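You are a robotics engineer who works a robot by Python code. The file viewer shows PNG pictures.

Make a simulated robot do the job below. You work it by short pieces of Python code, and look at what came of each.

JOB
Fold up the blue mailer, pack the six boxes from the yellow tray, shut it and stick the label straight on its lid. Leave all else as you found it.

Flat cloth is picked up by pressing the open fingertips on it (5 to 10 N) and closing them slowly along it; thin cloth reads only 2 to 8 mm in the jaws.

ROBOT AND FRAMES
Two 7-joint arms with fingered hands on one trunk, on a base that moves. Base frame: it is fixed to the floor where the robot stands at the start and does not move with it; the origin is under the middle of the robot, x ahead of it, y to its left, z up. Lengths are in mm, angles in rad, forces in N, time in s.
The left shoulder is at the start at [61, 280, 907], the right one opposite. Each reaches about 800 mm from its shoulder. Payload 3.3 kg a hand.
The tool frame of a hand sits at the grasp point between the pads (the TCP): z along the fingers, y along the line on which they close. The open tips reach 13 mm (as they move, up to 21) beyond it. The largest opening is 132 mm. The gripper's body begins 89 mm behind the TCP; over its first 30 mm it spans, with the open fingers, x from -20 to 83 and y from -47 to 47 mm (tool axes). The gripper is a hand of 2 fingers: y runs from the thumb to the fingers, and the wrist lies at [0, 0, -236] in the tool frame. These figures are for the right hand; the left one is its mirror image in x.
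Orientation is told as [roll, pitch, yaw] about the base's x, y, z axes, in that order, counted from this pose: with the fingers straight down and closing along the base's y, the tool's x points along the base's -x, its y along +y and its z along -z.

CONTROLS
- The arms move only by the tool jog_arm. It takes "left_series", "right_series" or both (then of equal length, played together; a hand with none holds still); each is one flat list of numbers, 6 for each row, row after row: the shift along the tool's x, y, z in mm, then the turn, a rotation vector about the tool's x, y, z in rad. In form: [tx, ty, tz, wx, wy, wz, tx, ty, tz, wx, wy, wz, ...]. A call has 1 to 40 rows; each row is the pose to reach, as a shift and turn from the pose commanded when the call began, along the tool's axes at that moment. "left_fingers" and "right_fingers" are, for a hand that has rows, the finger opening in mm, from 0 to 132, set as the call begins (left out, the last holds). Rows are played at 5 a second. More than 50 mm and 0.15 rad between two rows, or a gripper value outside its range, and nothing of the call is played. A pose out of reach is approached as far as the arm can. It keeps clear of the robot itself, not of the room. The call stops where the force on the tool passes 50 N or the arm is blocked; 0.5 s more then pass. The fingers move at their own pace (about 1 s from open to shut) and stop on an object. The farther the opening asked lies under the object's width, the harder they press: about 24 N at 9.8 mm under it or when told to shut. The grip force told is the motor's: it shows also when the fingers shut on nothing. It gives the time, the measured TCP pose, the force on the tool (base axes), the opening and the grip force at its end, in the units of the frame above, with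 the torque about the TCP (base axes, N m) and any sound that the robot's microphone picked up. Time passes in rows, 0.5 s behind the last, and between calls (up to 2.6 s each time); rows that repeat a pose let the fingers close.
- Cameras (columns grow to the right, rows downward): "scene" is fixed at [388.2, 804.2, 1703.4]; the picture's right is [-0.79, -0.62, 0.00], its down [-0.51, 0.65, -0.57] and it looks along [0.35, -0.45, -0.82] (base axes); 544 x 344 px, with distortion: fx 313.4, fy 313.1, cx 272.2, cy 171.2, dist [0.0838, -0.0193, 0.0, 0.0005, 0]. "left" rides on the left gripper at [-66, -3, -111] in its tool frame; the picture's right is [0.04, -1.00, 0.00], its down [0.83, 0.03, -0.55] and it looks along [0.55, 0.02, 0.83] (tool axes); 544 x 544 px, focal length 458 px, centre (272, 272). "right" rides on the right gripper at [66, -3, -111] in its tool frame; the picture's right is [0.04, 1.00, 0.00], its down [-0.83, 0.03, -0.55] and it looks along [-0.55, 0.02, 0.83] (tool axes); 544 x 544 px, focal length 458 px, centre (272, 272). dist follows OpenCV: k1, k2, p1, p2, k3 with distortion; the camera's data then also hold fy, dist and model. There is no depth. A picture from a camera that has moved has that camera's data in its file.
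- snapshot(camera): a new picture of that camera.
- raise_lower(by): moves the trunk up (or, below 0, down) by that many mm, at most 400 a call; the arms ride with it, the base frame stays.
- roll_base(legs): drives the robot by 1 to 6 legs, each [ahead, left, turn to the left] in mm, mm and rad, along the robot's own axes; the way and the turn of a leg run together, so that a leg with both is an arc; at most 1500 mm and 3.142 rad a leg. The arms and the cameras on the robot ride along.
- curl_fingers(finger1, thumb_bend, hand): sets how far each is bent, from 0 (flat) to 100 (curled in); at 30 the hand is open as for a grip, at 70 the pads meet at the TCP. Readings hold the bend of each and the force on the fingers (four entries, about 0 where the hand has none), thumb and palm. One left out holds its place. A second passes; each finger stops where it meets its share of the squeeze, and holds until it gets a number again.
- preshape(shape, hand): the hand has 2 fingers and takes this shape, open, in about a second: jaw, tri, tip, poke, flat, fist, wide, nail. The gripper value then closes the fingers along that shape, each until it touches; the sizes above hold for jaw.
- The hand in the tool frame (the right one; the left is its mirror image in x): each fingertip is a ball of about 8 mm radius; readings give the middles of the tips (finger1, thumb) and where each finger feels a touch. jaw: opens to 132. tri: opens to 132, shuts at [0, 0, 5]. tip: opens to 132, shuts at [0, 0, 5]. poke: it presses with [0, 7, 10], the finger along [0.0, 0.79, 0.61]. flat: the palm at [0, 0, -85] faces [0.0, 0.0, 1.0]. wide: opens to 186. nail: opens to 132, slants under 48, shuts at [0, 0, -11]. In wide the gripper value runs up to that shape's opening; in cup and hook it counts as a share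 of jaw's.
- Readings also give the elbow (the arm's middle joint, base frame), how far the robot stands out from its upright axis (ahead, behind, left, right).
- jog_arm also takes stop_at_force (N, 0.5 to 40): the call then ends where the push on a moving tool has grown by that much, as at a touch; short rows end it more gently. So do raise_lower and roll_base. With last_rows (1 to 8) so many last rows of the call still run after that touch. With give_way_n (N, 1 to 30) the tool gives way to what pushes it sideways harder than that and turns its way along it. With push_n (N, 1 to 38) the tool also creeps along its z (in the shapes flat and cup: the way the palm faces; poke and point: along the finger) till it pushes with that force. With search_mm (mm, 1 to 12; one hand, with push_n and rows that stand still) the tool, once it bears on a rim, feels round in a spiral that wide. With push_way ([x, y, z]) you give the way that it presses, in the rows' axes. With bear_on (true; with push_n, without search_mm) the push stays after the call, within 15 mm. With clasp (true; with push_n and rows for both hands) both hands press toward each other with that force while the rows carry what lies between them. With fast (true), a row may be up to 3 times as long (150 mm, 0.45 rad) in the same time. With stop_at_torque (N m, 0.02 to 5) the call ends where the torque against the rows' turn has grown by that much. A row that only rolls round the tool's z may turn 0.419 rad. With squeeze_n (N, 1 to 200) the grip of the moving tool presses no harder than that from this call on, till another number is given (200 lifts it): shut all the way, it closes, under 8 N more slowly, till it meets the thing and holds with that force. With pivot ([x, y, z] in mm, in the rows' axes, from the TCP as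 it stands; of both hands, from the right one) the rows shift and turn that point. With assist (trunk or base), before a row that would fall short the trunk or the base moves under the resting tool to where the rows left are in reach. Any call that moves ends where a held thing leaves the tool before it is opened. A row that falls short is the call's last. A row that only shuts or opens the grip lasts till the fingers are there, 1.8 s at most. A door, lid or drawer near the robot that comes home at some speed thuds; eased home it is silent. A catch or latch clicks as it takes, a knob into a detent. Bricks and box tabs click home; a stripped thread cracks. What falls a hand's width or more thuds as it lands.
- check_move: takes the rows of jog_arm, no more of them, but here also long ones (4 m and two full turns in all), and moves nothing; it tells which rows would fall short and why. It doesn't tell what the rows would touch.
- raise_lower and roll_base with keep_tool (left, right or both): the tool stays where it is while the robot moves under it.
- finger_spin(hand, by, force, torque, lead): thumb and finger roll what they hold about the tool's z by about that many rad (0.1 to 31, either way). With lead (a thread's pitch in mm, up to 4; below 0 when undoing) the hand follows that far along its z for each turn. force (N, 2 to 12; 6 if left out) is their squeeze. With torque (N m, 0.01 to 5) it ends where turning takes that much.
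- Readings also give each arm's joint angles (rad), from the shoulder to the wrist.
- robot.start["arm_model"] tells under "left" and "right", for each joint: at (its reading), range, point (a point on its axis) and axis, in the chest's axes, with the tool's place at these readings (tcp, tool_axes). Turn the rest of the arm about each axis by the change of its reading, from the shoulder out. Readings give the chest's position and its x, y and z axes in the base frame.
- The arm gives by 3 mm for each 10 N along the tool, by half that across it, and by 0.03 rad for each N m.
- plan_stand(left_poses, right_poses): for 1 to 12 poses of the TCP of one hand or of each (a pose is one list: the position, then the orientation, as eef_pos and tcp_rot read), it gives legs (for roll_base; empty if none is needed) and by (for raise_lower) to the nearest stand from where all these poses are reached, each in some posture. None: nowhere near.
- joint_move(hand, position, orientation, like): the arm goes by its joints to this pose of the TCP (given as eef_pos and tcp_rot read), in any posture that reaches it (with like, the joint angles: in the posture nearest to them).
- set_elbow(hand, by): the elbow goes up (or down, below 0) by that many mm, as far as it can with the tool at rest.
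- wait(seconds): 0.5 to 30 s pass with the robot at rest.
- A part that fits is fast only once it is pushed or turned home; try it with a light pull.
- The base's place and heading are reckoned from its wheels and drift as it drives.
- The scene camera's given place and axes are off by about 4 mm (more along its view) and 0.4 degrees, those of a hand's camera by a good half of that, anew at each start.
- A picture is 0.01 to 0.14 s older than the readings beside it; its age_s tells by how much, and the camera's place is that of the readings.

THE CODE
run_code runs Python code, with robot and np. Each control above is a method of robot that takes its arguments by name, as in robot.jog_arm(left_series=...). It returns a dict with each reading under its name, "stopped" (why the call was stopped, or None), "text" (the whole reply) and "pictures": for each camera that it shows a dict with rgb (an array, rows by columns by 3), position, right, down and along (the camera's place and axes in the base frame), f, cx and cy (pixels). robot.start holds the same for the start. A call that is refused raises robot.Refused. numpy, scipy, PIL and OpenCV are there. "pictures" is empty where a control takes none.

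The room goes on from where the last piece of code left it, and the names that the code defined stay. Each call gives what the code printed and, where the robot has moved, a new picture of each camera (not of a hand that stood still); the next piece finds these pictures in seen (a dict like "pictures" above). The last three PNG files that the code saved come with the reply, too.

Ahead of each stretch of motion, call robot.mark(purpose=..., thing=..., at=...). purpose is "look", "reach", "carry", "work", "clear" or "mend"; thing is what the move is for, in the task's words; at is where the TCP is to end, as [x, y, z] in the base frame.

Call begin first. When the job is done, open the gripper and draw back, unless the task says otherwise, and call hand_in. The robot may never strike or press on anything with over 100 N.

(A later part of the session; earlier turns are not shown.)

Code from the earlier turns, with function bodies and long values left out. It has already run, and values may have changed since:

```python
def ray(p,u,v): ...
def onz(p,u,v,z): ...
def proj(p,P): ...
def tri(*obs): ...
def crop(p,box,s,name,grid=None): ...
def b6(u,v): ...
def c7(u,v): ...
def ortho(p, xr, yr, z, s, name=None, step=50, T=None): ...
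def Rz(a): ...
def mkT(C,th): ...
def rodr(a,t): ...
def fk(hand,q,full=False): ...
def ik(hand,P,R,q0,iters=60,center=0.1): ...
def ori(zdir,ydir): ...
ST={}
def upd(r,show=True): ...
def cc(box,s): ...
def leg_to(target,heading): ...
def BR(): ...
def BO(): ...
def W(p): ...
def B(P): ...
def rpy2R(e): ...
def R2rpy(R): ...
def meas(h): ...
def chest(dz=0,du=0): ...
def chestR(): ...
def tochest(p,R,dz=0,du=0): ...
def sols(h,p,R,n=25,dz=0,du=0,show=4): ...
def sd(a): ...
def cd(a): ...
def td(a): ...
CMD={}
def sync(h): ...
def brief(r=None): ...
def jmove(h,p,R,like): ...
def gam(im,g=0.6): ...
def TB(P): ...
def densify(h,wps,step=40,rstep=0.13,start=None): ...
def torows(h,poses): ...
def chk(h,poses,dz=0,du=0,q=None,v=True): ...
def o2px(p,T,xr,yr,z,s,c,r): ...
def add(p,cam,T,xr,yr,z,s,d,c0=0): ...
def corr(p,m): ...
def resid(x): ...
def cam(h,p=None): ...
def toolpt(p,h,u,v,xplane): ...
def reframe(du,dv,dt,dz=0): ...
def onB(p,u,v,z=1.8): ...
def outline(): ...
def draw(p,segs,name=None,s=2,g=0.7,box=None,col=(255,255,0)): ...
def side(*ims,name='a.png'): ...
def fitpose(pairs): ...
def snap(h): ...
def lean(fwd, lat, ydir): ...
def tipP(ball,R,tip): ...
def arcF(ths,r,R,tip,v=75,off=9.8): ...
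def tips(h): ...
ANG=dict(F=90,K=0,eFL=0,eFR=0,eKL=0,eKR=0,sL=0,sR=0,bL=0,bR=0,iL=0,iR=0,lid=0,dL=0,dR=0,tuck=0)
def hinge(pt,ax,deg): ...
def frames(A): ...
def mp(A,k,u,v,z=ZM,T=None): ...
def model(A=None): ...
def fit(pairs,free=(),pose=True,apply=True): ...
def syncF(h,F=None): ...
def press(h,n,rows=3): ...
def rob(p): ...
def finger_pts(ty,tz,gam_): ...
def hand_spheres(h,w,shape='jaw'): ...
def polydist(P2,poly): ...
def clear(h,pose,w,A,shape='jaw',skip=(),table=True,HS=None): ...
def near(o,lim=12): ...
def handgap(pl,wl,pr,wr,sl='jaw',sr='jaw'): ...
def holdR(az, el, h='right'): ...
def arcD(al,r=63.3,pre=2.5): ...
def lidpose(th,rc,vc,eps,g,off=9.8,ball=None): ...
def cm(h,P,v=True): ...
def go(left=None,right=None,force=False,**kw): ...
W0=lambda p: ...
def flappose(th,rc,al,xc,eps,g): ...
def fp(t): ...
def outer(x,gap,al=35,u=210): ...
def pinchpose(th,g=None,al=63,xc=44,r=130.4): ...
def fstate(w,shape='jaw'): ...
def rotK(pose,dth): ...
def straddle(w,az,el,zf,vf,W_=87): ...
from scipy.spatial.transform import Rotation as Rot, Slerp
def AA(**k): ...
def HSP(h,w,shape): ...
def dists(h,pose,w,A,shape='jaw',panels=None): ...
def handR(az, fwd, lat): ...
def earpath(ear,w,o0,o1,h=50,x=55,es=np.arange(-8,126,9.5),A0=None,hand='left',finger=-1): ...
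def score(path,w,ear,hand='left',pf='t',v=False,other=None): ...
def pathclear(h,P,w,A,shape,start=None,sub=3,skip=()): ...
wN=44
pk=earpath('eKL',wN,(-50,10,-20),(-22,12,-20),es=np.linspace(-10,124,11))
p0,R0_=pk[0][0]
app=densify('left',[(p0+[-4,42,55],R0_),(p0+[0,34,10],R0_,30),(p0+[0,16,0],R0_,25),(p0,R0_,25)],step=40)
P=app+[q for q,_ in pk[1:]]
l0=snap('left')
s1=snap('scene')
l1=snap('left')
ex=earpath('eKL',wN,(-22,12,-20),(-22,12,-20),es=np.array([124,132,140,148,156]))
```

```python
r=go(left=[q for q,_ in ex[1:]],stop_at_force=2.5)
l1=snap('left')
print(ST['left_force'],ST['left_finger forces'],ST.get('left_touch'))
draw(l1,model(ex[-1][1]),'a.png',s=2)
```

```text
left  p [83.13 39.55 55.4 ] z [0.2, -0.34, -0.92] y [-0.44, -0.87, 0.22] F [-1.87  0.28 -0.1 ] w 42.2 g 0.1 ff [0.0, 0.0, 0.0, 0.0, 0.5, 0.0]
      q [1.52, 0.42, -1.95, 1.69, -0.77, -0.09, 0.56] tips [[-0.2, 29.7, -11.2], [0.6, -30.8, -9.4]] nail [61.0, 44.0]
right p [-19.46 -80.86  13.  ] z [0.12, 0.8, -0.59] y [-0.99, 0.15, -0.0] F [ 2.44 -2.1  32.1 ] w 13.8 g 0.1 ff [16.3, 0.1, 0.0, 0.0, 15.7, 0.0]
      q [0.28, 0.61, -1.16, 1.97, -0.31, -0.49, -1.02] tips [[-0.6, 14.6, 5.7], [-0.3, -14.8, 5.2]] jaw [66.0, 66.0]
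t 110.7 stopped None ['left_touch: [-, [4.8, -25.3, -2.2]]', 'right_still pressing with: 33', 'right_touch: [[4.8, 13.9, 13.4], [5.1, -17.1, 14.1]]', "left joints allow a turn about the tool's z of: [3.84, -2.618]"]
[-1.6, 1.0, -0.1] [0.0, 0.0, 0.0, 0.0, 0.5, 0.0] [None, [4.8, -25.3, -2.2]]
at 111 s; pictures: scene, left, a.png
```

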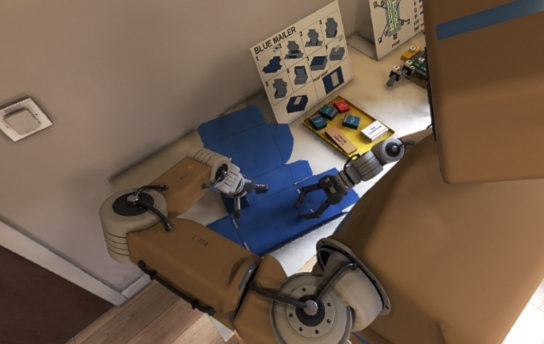

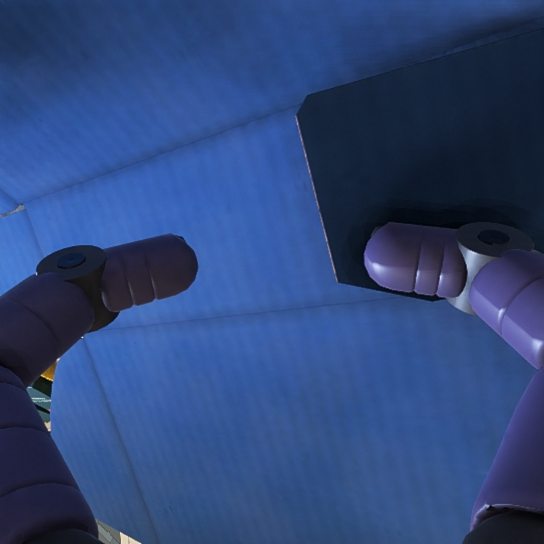

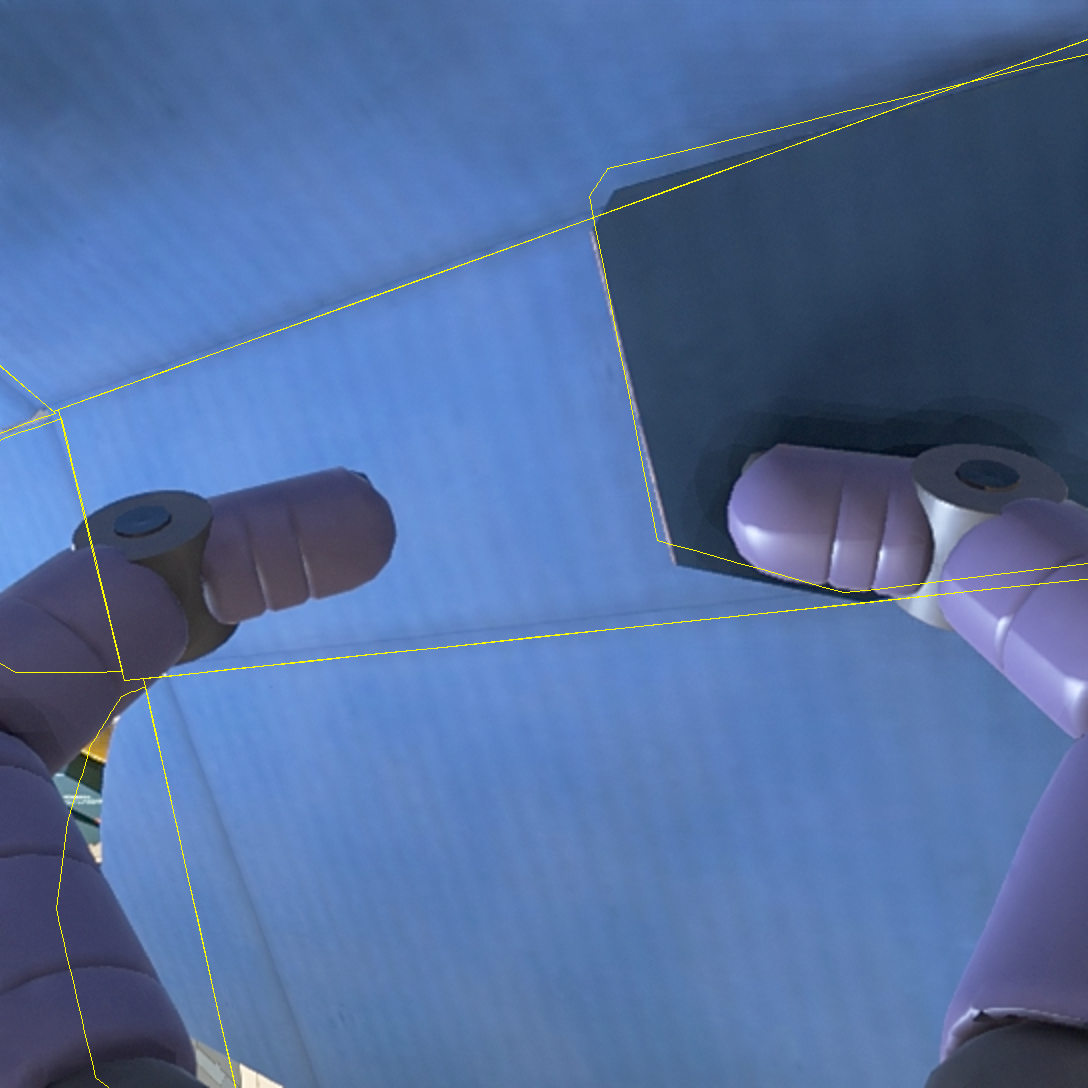

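```python
ANG['eKL']=76
rel=earpath('eKL',wN,(-22,12,-20),(-10,10,-18),es=np.array([156,130,105,80,58]),h=52)
for az1,f1,l1_ in ((20,10,-15),(10,10,-20),(30,10,-15),(10,20,-20),(20,0,-20),(0,5,-20)):
    pf=earpath('eFL',wN,(45,10,-15),(az1,f1,l1_),es=np.linspace(-10,160,12),h=48)
    print(az1,f1,l1_,score(pf,wN,'eFL'),[handgap(q,wN,meas('right'),12,'nail','jaw') for q,_ in pf[-1:]])
pf=earpath('eFL',wN,(45,10,-15),(15,8,-20),es=np.linspace(-10,160,12),h=48)
p0,R0_=pf[0][0]
print(p0,[q[0] for q,_ in rel])
sync('left')
P1=[q for q,_ in rel[1:]]
pe=P1[-1][0]
P2=densify('left',[(pe+[-18,14,26],handR(-4,10,-18),35),(np.array([-50,165,92]),handR(26,10,-16),45),(p0+[4,30,38],handR(42,10,-15),40),(p0+[0,20,8],R0_,35),(p0,R0_,25)],start=P1[-1],rstep=0.145)
print(len(P2),pathclear('left',P2,wN,ANG,'nail',start=P1[-1]))
for q in P2: print(q[0],near(clear('left',q,wN,ANG,'nail'),25))
PP=densify('left',P1+P2+[q for q,_ in pf[1:]],step=48,rstep=0.148)
print(len(PP),cm('left',PP)); chk('left',PP)
```

```text
20 10 -15 (np.float64(7.148463687641918), ('eFL', np.str_('tmid'), 160), np.float64(0.5045391062925813)) [(90.9, 'fmid', 'fmid')]
10 10 -20 (np.float64(9.743427739957333), ('eFL', np.str_('tmid'), 160), np.float64(1.2830283219871905)) [(94.6, 'fmid', 'fmid')]
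30 10 -15 (np.float64(4.068779714862616), ('eFL', np.str_('tmid'), 160), np.float64(-0.9312202851373836)) [(95.9, 'fmid', 'fdist')]
10 20 -20 (np.float64(9.271921913473944), ('eFL', np.str_('tmid'), 160), np.float64(1.1415765740421833)) [(95.2, 'fmid', 'fmid')]
20 0 -20 (np.float64(7.532649837533253), ('eFL', np.str_('tmid'), 160), np.float64(0.6197949512599621)) [(94.3, 'fmid', 'fmid')]
0 5 -20 (np.float64(13.038072810542864), ('eFL', np.str_('tmid'), 160), np.float64(2.271421843162866)) [(95.2, 'fmid', 'fmid')]
[-94.32 146.57  32.  ] [array([82.2 , 40.74, 56.17]), array([72.08, 58.72, 68.96]), array([68.72, 81.41, 74.44]), array([ 72.53, 105.01,  72.24]), array([ 81.51, 122.96,  64.26])]
10 (4.3, ('eFL', 'ttip', 8))
[ 63.51 136.96  90.26] {'eKL': (23.4, 'ftip')}
[ 35.13 143.97  90.69] {}
[  6.75 150.98  91.13] {}
[-21.62 157.99  91.56] {}
[-50. 165.  92.] {}
[-63.44 168.86  84.67] {}
[-76.88 172.72  77.33] {'eFL': (22.8, 'ttip')}
[-90.32 176.57  70.  ] {'eFL': (18.2, 'ttip')}
[-94.32 166.57  40.  ] {'eFL': (7.6, 'ttip')}
[-94.32 146.57  32.  ] {'eFL': (11.2, 'ttip'), 'F': (19.5, 'ftip')}
check left : every row is in reach
25 True
left rows 25 min margin (np.float64(0.19), 11) bad [] end q [1.28, 0.64, -1.72, 2.24, -1.05, -0.42, 1.45]
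at 111 s; pictures: scene
```

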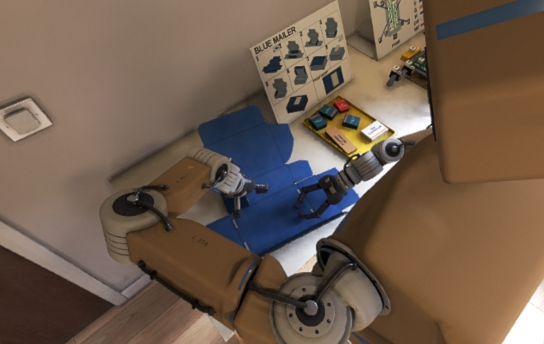

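```python
pf=earpath('eFL',wN,(45,10,-15),(8,8,-20),es=np.linspace(-10,160,12),h=48)
P2=densify('left',[(pe+[-18,14,26],handR(-4,10,-18),35),(np.array([-50,165,92]),handR(26,10,-16),45),(p0+[-3,32,38],handR(42,10,-15),40),(p0+[-4,20,8],R0_,35),(p0,R0_,25)],start=P1[-1],rstep=0.145)
print(pathclear('left',P2,wN,ANG,'nail',start=P1[-1]))
robot.mark(purpose='clear',thing='left back ear of the mailer',at=W(P2[0][0]).tolist())
PP=densify('left',P1+P2[:4],step=48,rstep=0.148)
r=go(left=PP)
l0=snap('left'); s1=snap('scene')
draw(l0,model(),'a.png',s=2)
draw(s1,model(),'s.png',s=5,box=(160,120,360,290))
```

```text
(9.2, ('eFL', 'ttip', 8))
left  p [-24.58 160.09  92.5 ] z [0.17, -0.28, -0.94] y [0.28, -0.9, 0.32] F [-0.6  -0.37  0.2 ] w 42.2 g 0.1 ff [0.0, 0.0, 0.1, 0.0, 0.0, 0.1]
      q [1.59, 0.94, -1.92, 2.14, -0.94, -0.14, 1.2] tips [[-0.2, 29.7, -11.2], [-0.4, -31.5, -11.4]] nail [61.0, 43.0]
right p [-19.32 -80.69  12.9 ] z [0.12, 0.8, -0.59] y [-0.99, 0.15, -0.0] F [ 1.12 -2.57 33.9 ] w 14.7 g 0.0 ff [15.8, 0.1, 0.0, 0.0, 16.9, 0.0]
      q [0.28, 0.6, -1.16, 1.95, -0.3, -0.48, -1.03] tips [[-0.6, 14.6, 5.7], [-0.3, -14.8, 5.2]] jaw [66.0, 66.0]
t 112.8 stopped None ['right_still pressing with: 33', 'right_touch: [[4.8, 13.8, 14.5], [4.8, -17.9, 13.9]]', "left joints allow a turn about the tool's z of: [4.189, -1.745]"]
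at 113 s; pictures: scene, left, a.png, s.png
```

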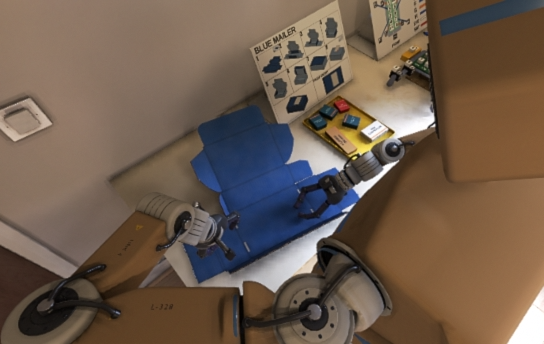

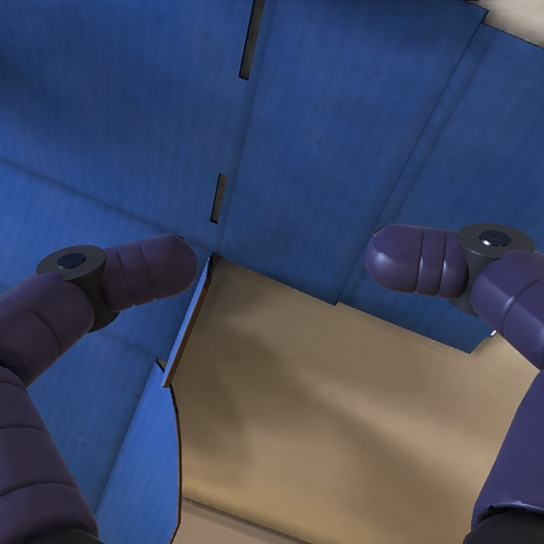

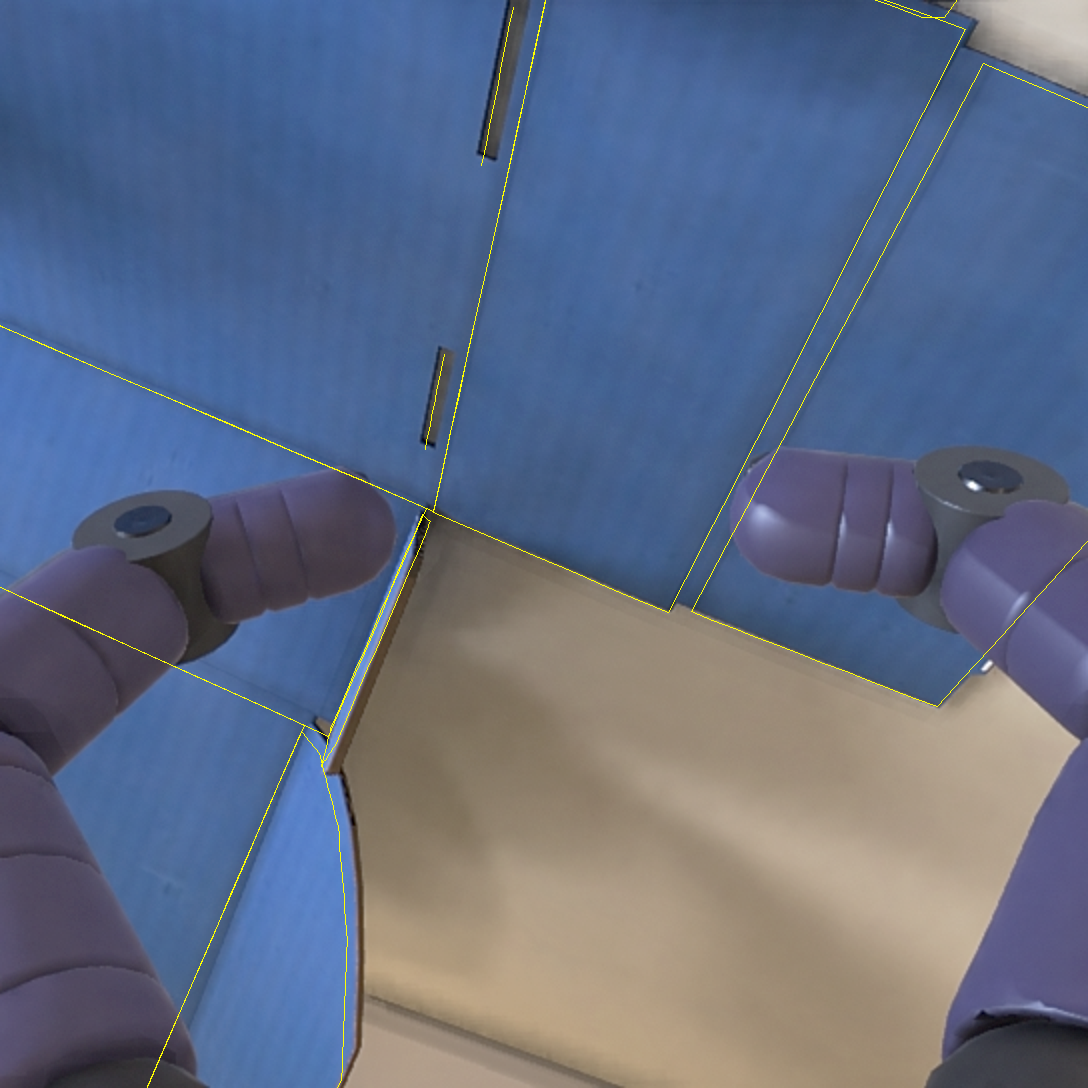

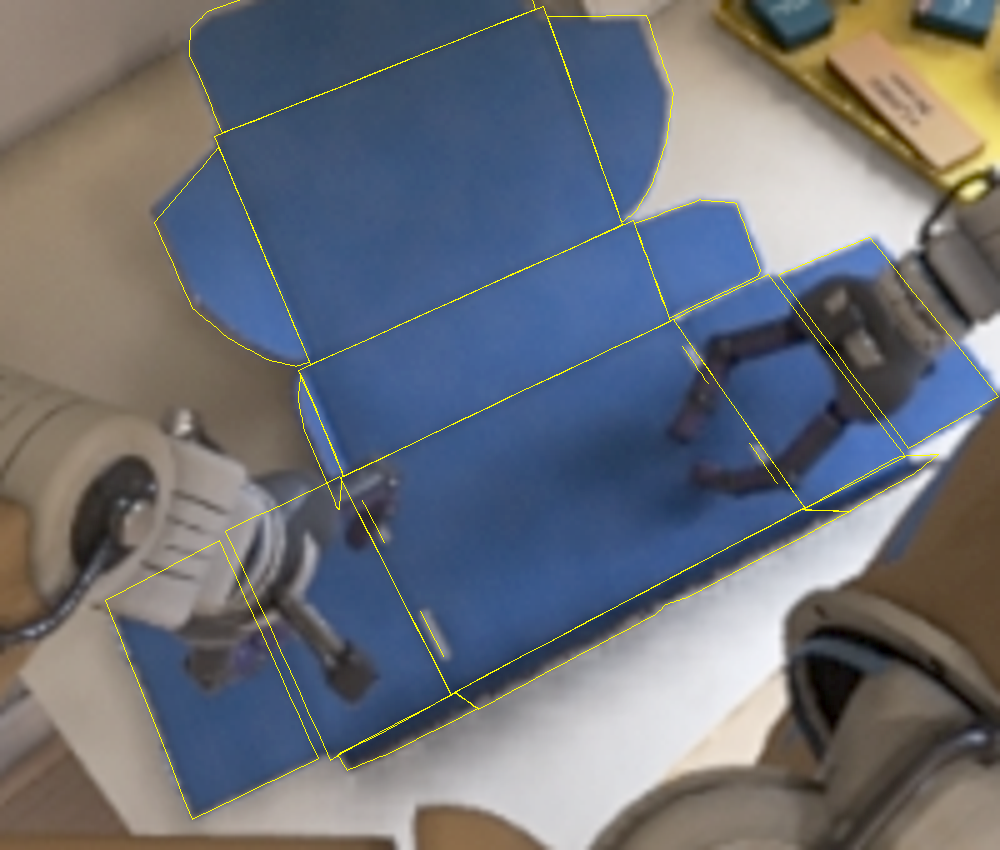

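```python
robot.mark(purpose='reach',thing='left front ear of the mailer',at=W(p0).tolist())
r=go(left=densify('left',P2[4:],step=48,rstep=0.148),quiet=True)
l0=snap('left')
print(r['stopped'],ST['left_force'])
robot.mark(purpose='work',thing='left front ear of the mailer',at=W(pf[-1][0][0]).tolist())
if not r['stopped'] and np.linalg.norm(ST['left_force'])<2:
    r=go(left=densify('left',[q for q,_ in pf[1:]],rstep=0.148))
l1=snap('left')
side(draw(l0,model(),None,s=1),draw(l1,model(pf[-1][1]),None,s=1))
```

```text
None [-0.5, -0.1, 0.2]
left  p [-73.26  37.83  58.7 ] z [0.13, -0.34, -0.93] y [0.1, -0.93, 0.35] F [ 0.67  0.73 -0.3 ] w 42.2 g 0.1 ff [0.0, 0.1, 0.0, 0.0, 0.6, 0.0]
      q [1.45, 0.6, -1.95, 2.28, -0.88, -0.42, 1.37] tips [[-0.2, 29.7, -11.2], [0.7, -30.0, -11.7]] nail [61.0, 43.0]
right p [-19.69 -80.85  13.  ] z [0.12, 0.8, -0.59] y [-0.99, 0.14, -0.0] F [ 1.35 -1.59 32.8 ] w 13.9 g 0.0 ff [16.1, 0.0, 0.1, 0.0, 16.0, 0.1]
      q [0.28, 0.6, -1.16, 1.96, -0.31, -0.49, -1.02] tips [[-0.6, 14.6, 5.7], [0.5, -14.9, 4.6]] jaw [66.0, 66.0]
t 117.2 stopped None ['left_touch: [-, [-7.4, -29.0, -8.8]]', 'right_still pressing with: 33', 'right_touch: [[4.9, 14.4, 14.3], [4.7, -18.0, 14.0]]', "left joints allow a turn about the tool's z of: [4.363, -1.571]"]
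at 117 s; pictures: scene, left, a.png
```

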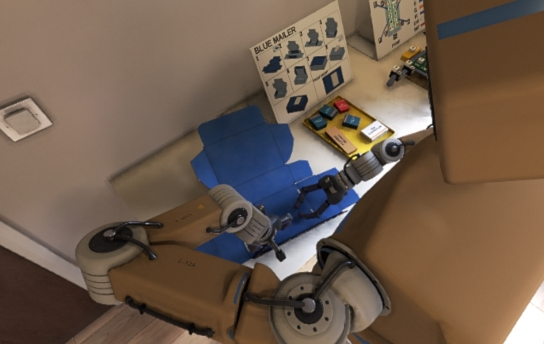

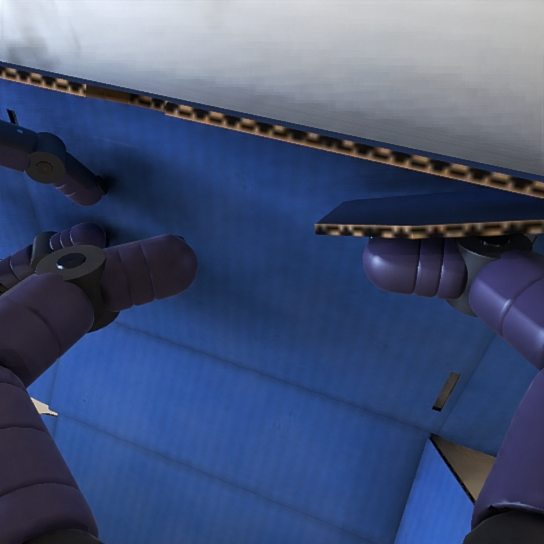

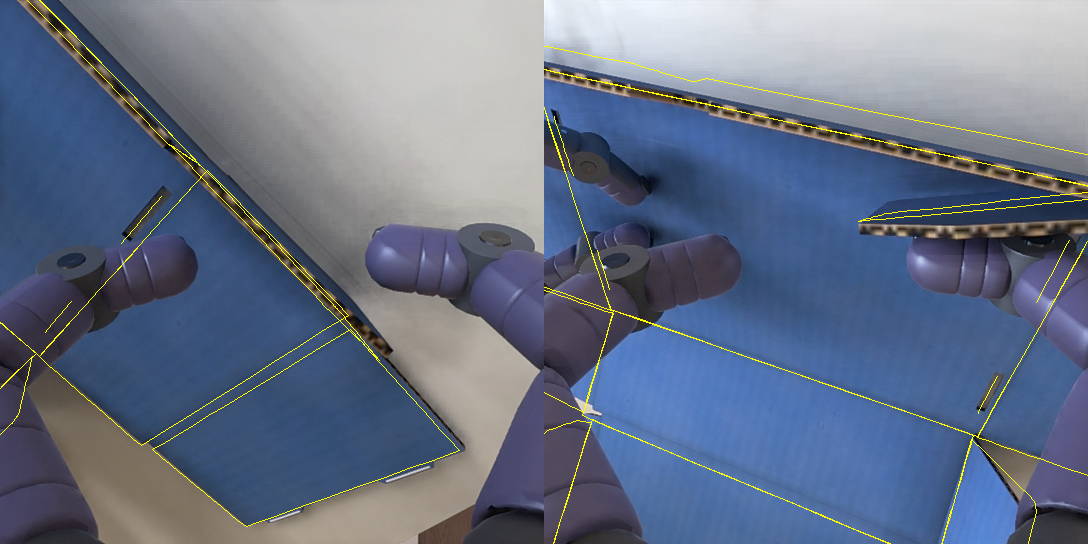

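```python
ANG['eFL']=76; ANG['F']=64
rel=earpath('eFL',wN,(8,8,-20),(4,6,-14),es=np.array([160,133,106,80,58]),h=50,A0=AA(F=62))
Rh=handR(0,0,-3)
thumb=np.array([0,-30.6,-11.2])
def TP(ball,R): return np.array(ball,float)-R@thumb
P1=[q for q,_ in rel[1:]]
pe=P1[-1][0]; print(pe)
P2=densify('left',[(pe+[2,36,18],handR(2,4,-10),40),(TP([-25,250,72],handR(1,2,-6)),handR(1,2,-6),45),(TP([-3,280,36],Rh),Rh,45),(TP([0,282,16],Rh),Rh,25)],start=P1[-1])
print(pathclear('left',P2,wN,ANG,'nail',start=P1[-1]))
for q in P2: print(q[0],near(clear('left',q,wN,ANG,'nail'),25))
sync('left')
PP=densify('left',P1+P2,step=48,rstep=0.148); print(len(PP),cm('left',PP))
```

```text
[-61.2  122.73  61.27]
(4.1, ('eFL', 'ftip', 1))
[-60.2  140.73  70.27] {'eFL': (8.0, 'ftip')}
[-59.2  158.73  79.27] {'eFL': (5.5, 'ftip')}
[-41.69 188.57  71.68] {'eFL': (10.6, 'fmid')}
[-24.19 218.4   64.08] {}
[-13.59 233.63  45.25] {}
[ -3.   248.86  26.42] {}
[  0.   250.86   6.42] {'table': (7.8, 'ttip'), 'iL': (9.2, 'ftip'), 'sL': (20.0, 'fmid')}
check left : every row is in reach
11 True
at 117 s; pictures: scene
```

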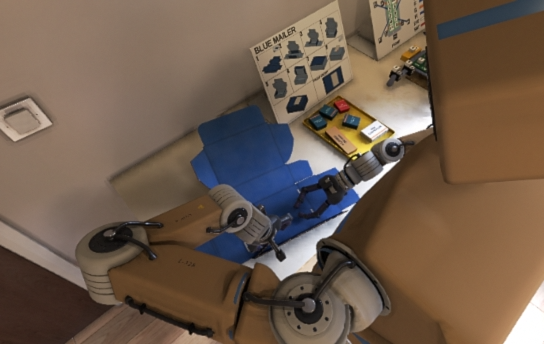

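```python
P2=densify('left',[(pe+[4,22,30],handR(2,4,-10),40),(np.array([-38,190,88]),handR(1,3,-8),50),(TP([-10,268,62],Rh),Rh,48),(TP([0,282,17],Rh),Rh,30)],start=P1[-1])
pc=pathclear('left',P2,wN,ANG,'nail',start=P1[-1],skip=('table','iL')); print(pc)
assert pc[0]>7
robot.mark(purpose='reach',thing='left side wing of the mailer',at=W(P2[-1][0]).tolist())
r=go(left=densify('left',P1+P2,step=48,rstep=0.148))
l0=snap('left'); s1=snap('scene')
draw(l0,model(),'a.png',s=2)
draw(s1,model(),'s.png',s=5,box=(160,120,360,290))
print(tips('left'))
```

```text
(16.4, ('eFL', 'ftip', 1))
left  p [ -0.05 251.13   8.2 ] z [-0.0, -0.06, -1.0] y [-0.0, -1.0, 0.06] F [-0.06  0.63 -0.1 ] w 42.4 g 0.1 ff [0.1, 0.1, 0.0, 0.0, 0.1, 0.1]
      q [1.52, 0.71, -2.09, 1.63, -0.98, -0.03, 0.67] tips [[-0.2, 29.7, -11.2], [-0.2, -31.1, -10.8]] nail [61.0, 43.0]
right p [-20.08 -80.69  13.  ] z [0.12, 0.8, -0.59] y [-0.99, 0.15, -0.0] F [ 0.97 -1.98 32.2 ] w 14.0 g 0.0 ff [16.1, 0.0, 0.0, 0.0, 16.7, 0.1]
      q [0.28, 0.6, -1.16, 1.96, -0.3, -0.48, -1.03] tips [[-0.6, 14.6, 5.7], [0.5, -14.9, 4.6]] jaw [66.0, 66.0]
t 119.8 stopped None ['right_still pressing with: 33', 'right_touch: [[5.1, 13.1, 14.0], [5.4, -17.4, 14.1]]', "left joints allow a turn about the tool's z of: [3.84, -2.443]"]
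[array([ -0.31, 222.11,  21.07]), array([ -0.17, 282.79,  17.21])]
at 120 s; pictures: scene, left, a.png, s.png
```

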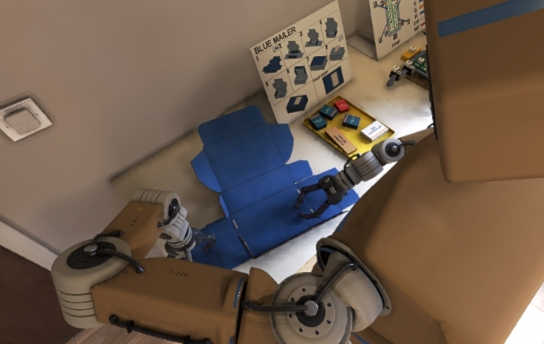

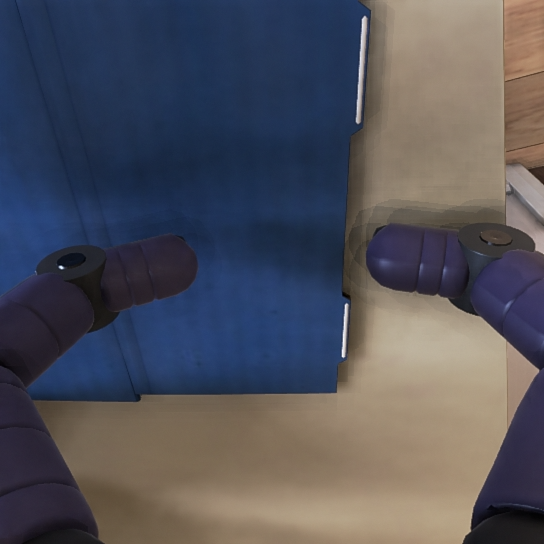

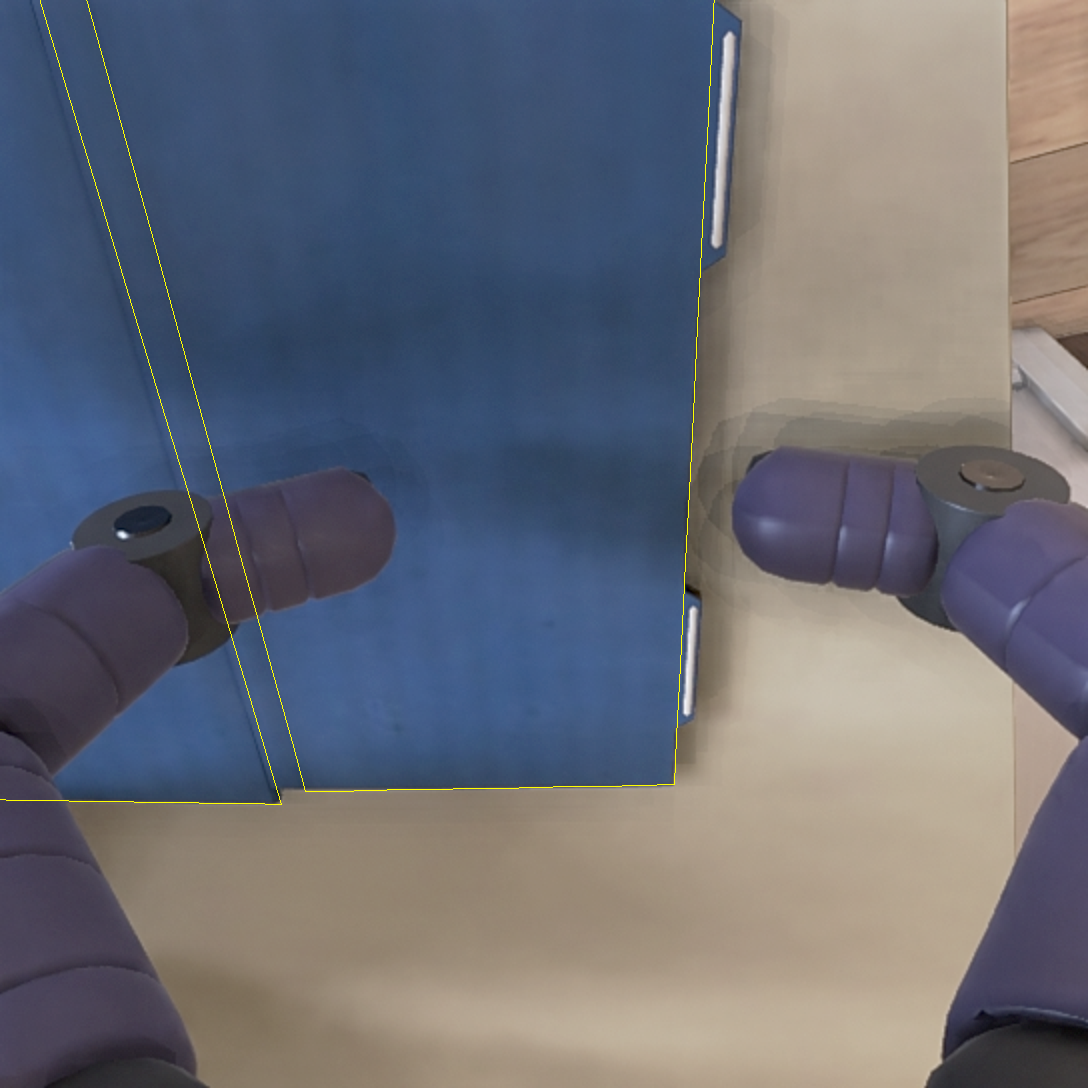

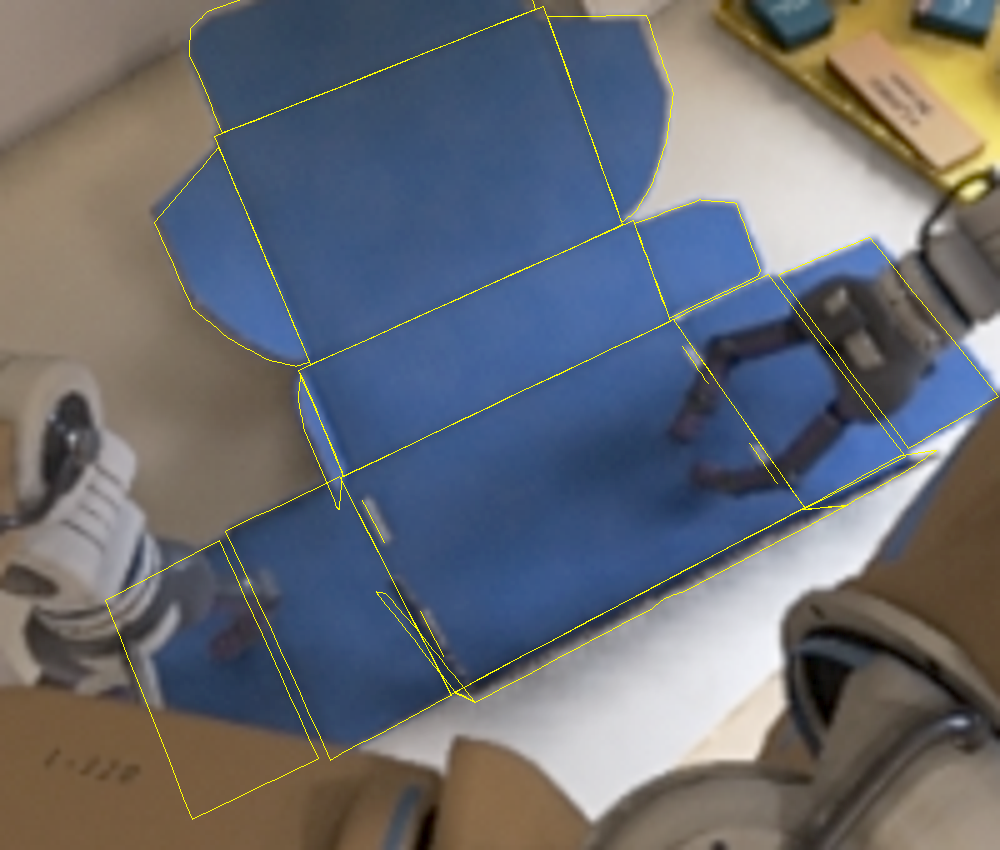

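```python
thumb=np.array(ST['left_fingertips'][1],float); thumb[0]=0
robot.mark(purpose='work',thing='left side wing of the mailer',at=W(TP([0,273,6.5],Rh)).tolist())
r=go(left=[(TP([0,279.5,8.5],Rh),Rh)],quiet=True); print(tips('left'),ST['left_force'])
rows=[(TP([0,v,8.5],Rh),Rh) for v in (279.5,279.5,279.5,278,276.5,275.2,274.2,273.2,273.2)]
r=go(left=rows,push_n=3,down=True)
print(tips('left'),CMD['left'][0])
l0=snap('left'); draw(l0,model(),'a.png',s=4,box=(250,150,520,400))
```

```text
[array([ -0.11, 219.59,  12.17]), array([  0.04, 280.27,   8.31])] [-0.4, -0.1, 0.2]
left  p [ -0.3  243.17  -3.3 ] z [-0.0, -0.05, -1.0] y [-0.0, -1.0, 0.05] F [0.66 4.   3.2 ] w 43.9 g 0.0 ff [0.1, 0.0, 0.0, 0.0, 5.0, 0.1]
      q [1.49, 0.69, -2.08, 1.62, -0.97, -0.06, 0.68] tips [[0.2, 26.6, -10.9], [0.3, -31.8, -11.6]] nail [63.0, 42.0]
right p [-20.08 -80.69  13.4 ] z [0.12, 0.8, -0.59] y [-0.99, 0.15, -0.0] F [ 1.63 -3.   33.9 ] w 13.2 g 0.0 ff [14.9, 0.0, 0.0, 0.0, 18.3, 0.1]
      q [0.28, 0.6, -1.16, 1.96, -0.3, -0.48, -1.03] tips [[-0.3, 15.2, 4.6], [0.0, -16.0, 4.4]] jaw [66.0, 66.0]
t 122.7 stopped None ['left_touch: [-, [0.6, -27.0, -4.5]]', 'right_still pressing with: 33', 'right_touch: [[5.4, 13.2, 14.5], [5.1, -17.9, 14.2]]', "left joints allow a turn about the tool's z of: [3.84, -2.443]"]
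[array([ -0.13, 217.2 ,   9.02]), array([  0.05, 275.55,   6.57])] [ -0.3  243.17  -3.3 ]
at 123 s; pictures: scene, left, a.png
```

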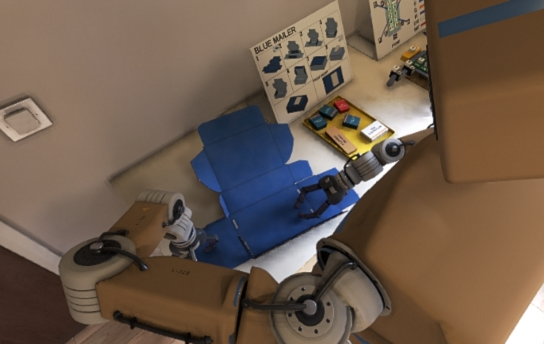

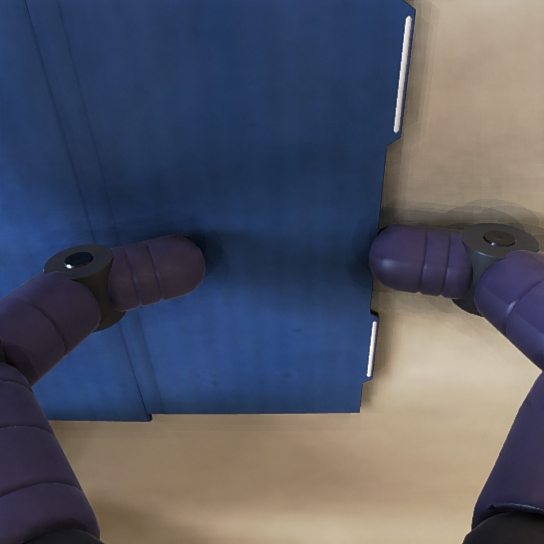

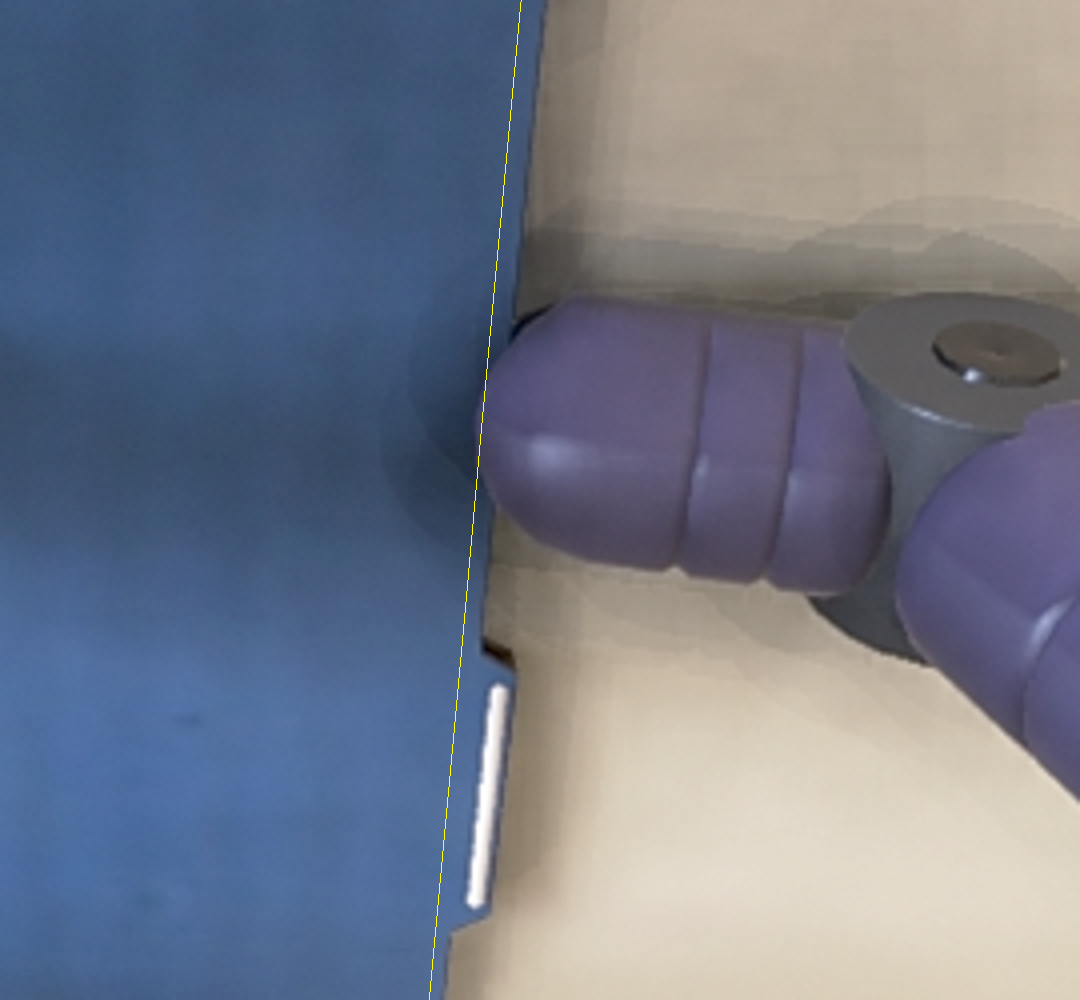

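```python
pc0=CMD['left'][0].copy()   # measured; 4 N preload = ~0.7 mm
rows=[(pc0+[0,-dv,dz],Rh) for dv,dz in ((1.6,-0.6),(2.2,-0.4),(2.4,1.0),(2.7,4),(3.2,8),(4.2,14))]
r=go(left=rows)
print(tips('left'))
l0=snap('left'); draw(l0,model(),'a.png',s=2)
```

```text
left  p [ -0.27 241.11  10.2 ] z [0.0, -0.05, -1.0] y [0.0, -1.0, 0.05] F [0.97 8.05 0.3 ] w 47.4 g 0.0 ff [0.0, 0.0, 0.0, 0.0, 8.3, 0.0]
      q [1.52, 0.7, -2.07, 1.66, -1.0, -0.06, 0.71] tips [[0.1, 30.1, -11.1], [0.5, -33.8, -10.3]] nail [60.0, 40.0]
right p [-19.58 -80.58  13.4 ] z [0.12, 0.8, -0.59] y [-0.99, 0.15, -0.01] F [ 0.77 -4.03 33.3 ] w 14.0 g 0.0 ff [14.6, 0.0, 0.0, 0.0, 18.3, 0.0]
      q [0.28, 0.6, -1.16, 1.96, -0.3, -0.48, -1.03] tips [[-0.3, 15.2, 4.6], [-0.2, -15.3, 4.8]] jaw [66.0, 66.0]
t 124.3 stopped None ['left_touch: [-, [-0.5, -27.6, -2.3]]', 'right_still pressing with: 33', 'right_touch: [[5.4, 14.7, 14.2], [5.0, -16.7, 13.5]]', "left joints allow a turn about the tool's z of: [3.84, -2.443]"]
[array([ -0.18, 211.59,  22.76]), array([  0.19, 275.37,  18.83])]
at 124 s; pictures: scene, left, a.png
```

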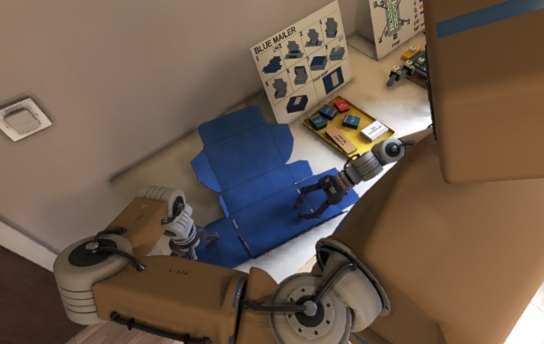

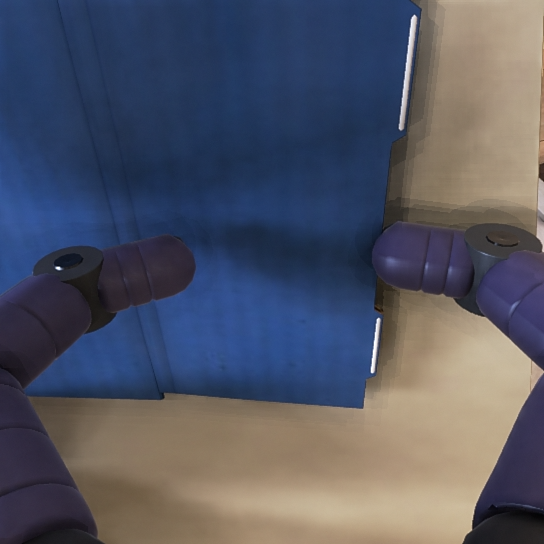

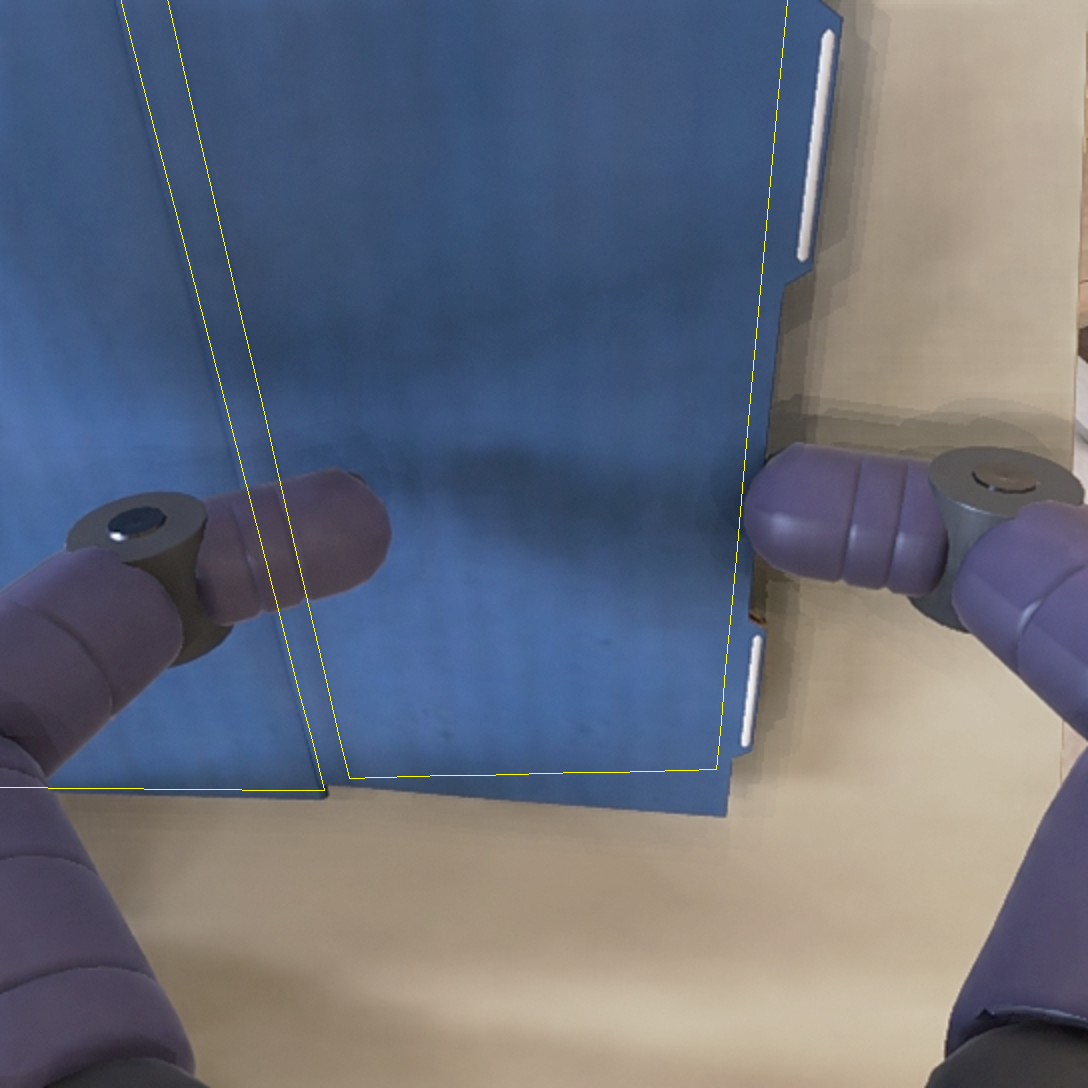

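```python
nailtip=np.array([0,-25.6,-3.4])
def wingA(s_,be,side_='L',A0=None):
    A=dict(A0 or ANG); A['s'+side_]=s_; A['b'+side_]=be/2; A['i'+side_]=be/2; return A
def hookpose(s_,be,pre,R,fd=None,side_='L',nt=None):
    sg=1 if side_=='L' else -1
    e=mp(wingA(s_,be,side_),'iL' if sg>0 else 'iR',0,sg*270.5,z=-0.2)
    fd=s_+3 if fd is None else fd
    e=e-pre*np.array([0,sg*cd(fd),sd(fd)])
    return (e-R@(nailtip if nt is None else nt),R)
print(CMD['left'][0],hookpose(0.5,9,5.3,Rh)[0])
rows=[hookpose(s_,be,pre,Rh) for s_,be,pre in ((1.5,13,4.8),(3,18,4.2),(6,22,3.8),(10,25,3.4),(15,27,3.2),(21,27,3.2),(28,27,3.2),(35,27,3.2))]
for q in rows: print(q[0])
r=go(left=rows)
print(tips('left'))
l0=snap('left'); draw(l0,model(wingA(35,27)),'a.png',s=2)
```

```text
[ -0.3  238.97  10.7 ] [  0.   238.65  10.33]
[  0.   237.9   17.96]
[  0.   236.02  27.95]
[  0.   232.53  40.11]
[  0.   227.64  53.05]
[  0.   220.94  66.55]
[  0.   213.17  79.46]
[  0.   202.46  93.4 ]
[  0.   190.12 105.93]
left  p [ -0.65 188.06 106.3 ] z [0.0, -0.06, -1.0] y [-0.0, -1.0, 0.06] F [ 0.99 -0.77  0.6 ] w 42.8 g 0.1 ff [0.1, 0.0, 0.0, 0.0, 0.0, 0.0]
      q [1.72, 0.65, -1.95, 1.91, -1.21, 0.03, 1.0] tips [[0.1, 30.1, -11.1], [-0.2, -29.2, -11.5]] nail [60.0, 43.0]
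right p [-17.63 -80.06  13.  ] z [0.12, 0.8, -0.59] y [-0.99, 0.15, -0.01] F [ 1.81 -2.16 32.2 ] w 14.1 g 0.1 ff [14.7, 0.1, 0.0, 0.0, 17.3, 0.0]
      q [0.28, 0.6, -1.16, 1.95, -0.3, -0.48, -1.04] tips [[-0.3, 15.2, 4.6], [-0.2, -15.3, 4.8]] jaw [66.0, 66.0]
t 126.4 stopped None ['right_still pressing with: 33', 'right_touch: [[4.5, 13.3, 14.1], [4.8, -17.4, 13.8]]', "left joints allow a turn about the tool's z of: [4.014, -1.92]"]
[array([ -0.68, 158.63, 119.07]), array([ -0.78, 217.86, 116.15])]
at 126 s; pictures: scene, left, a.png
```

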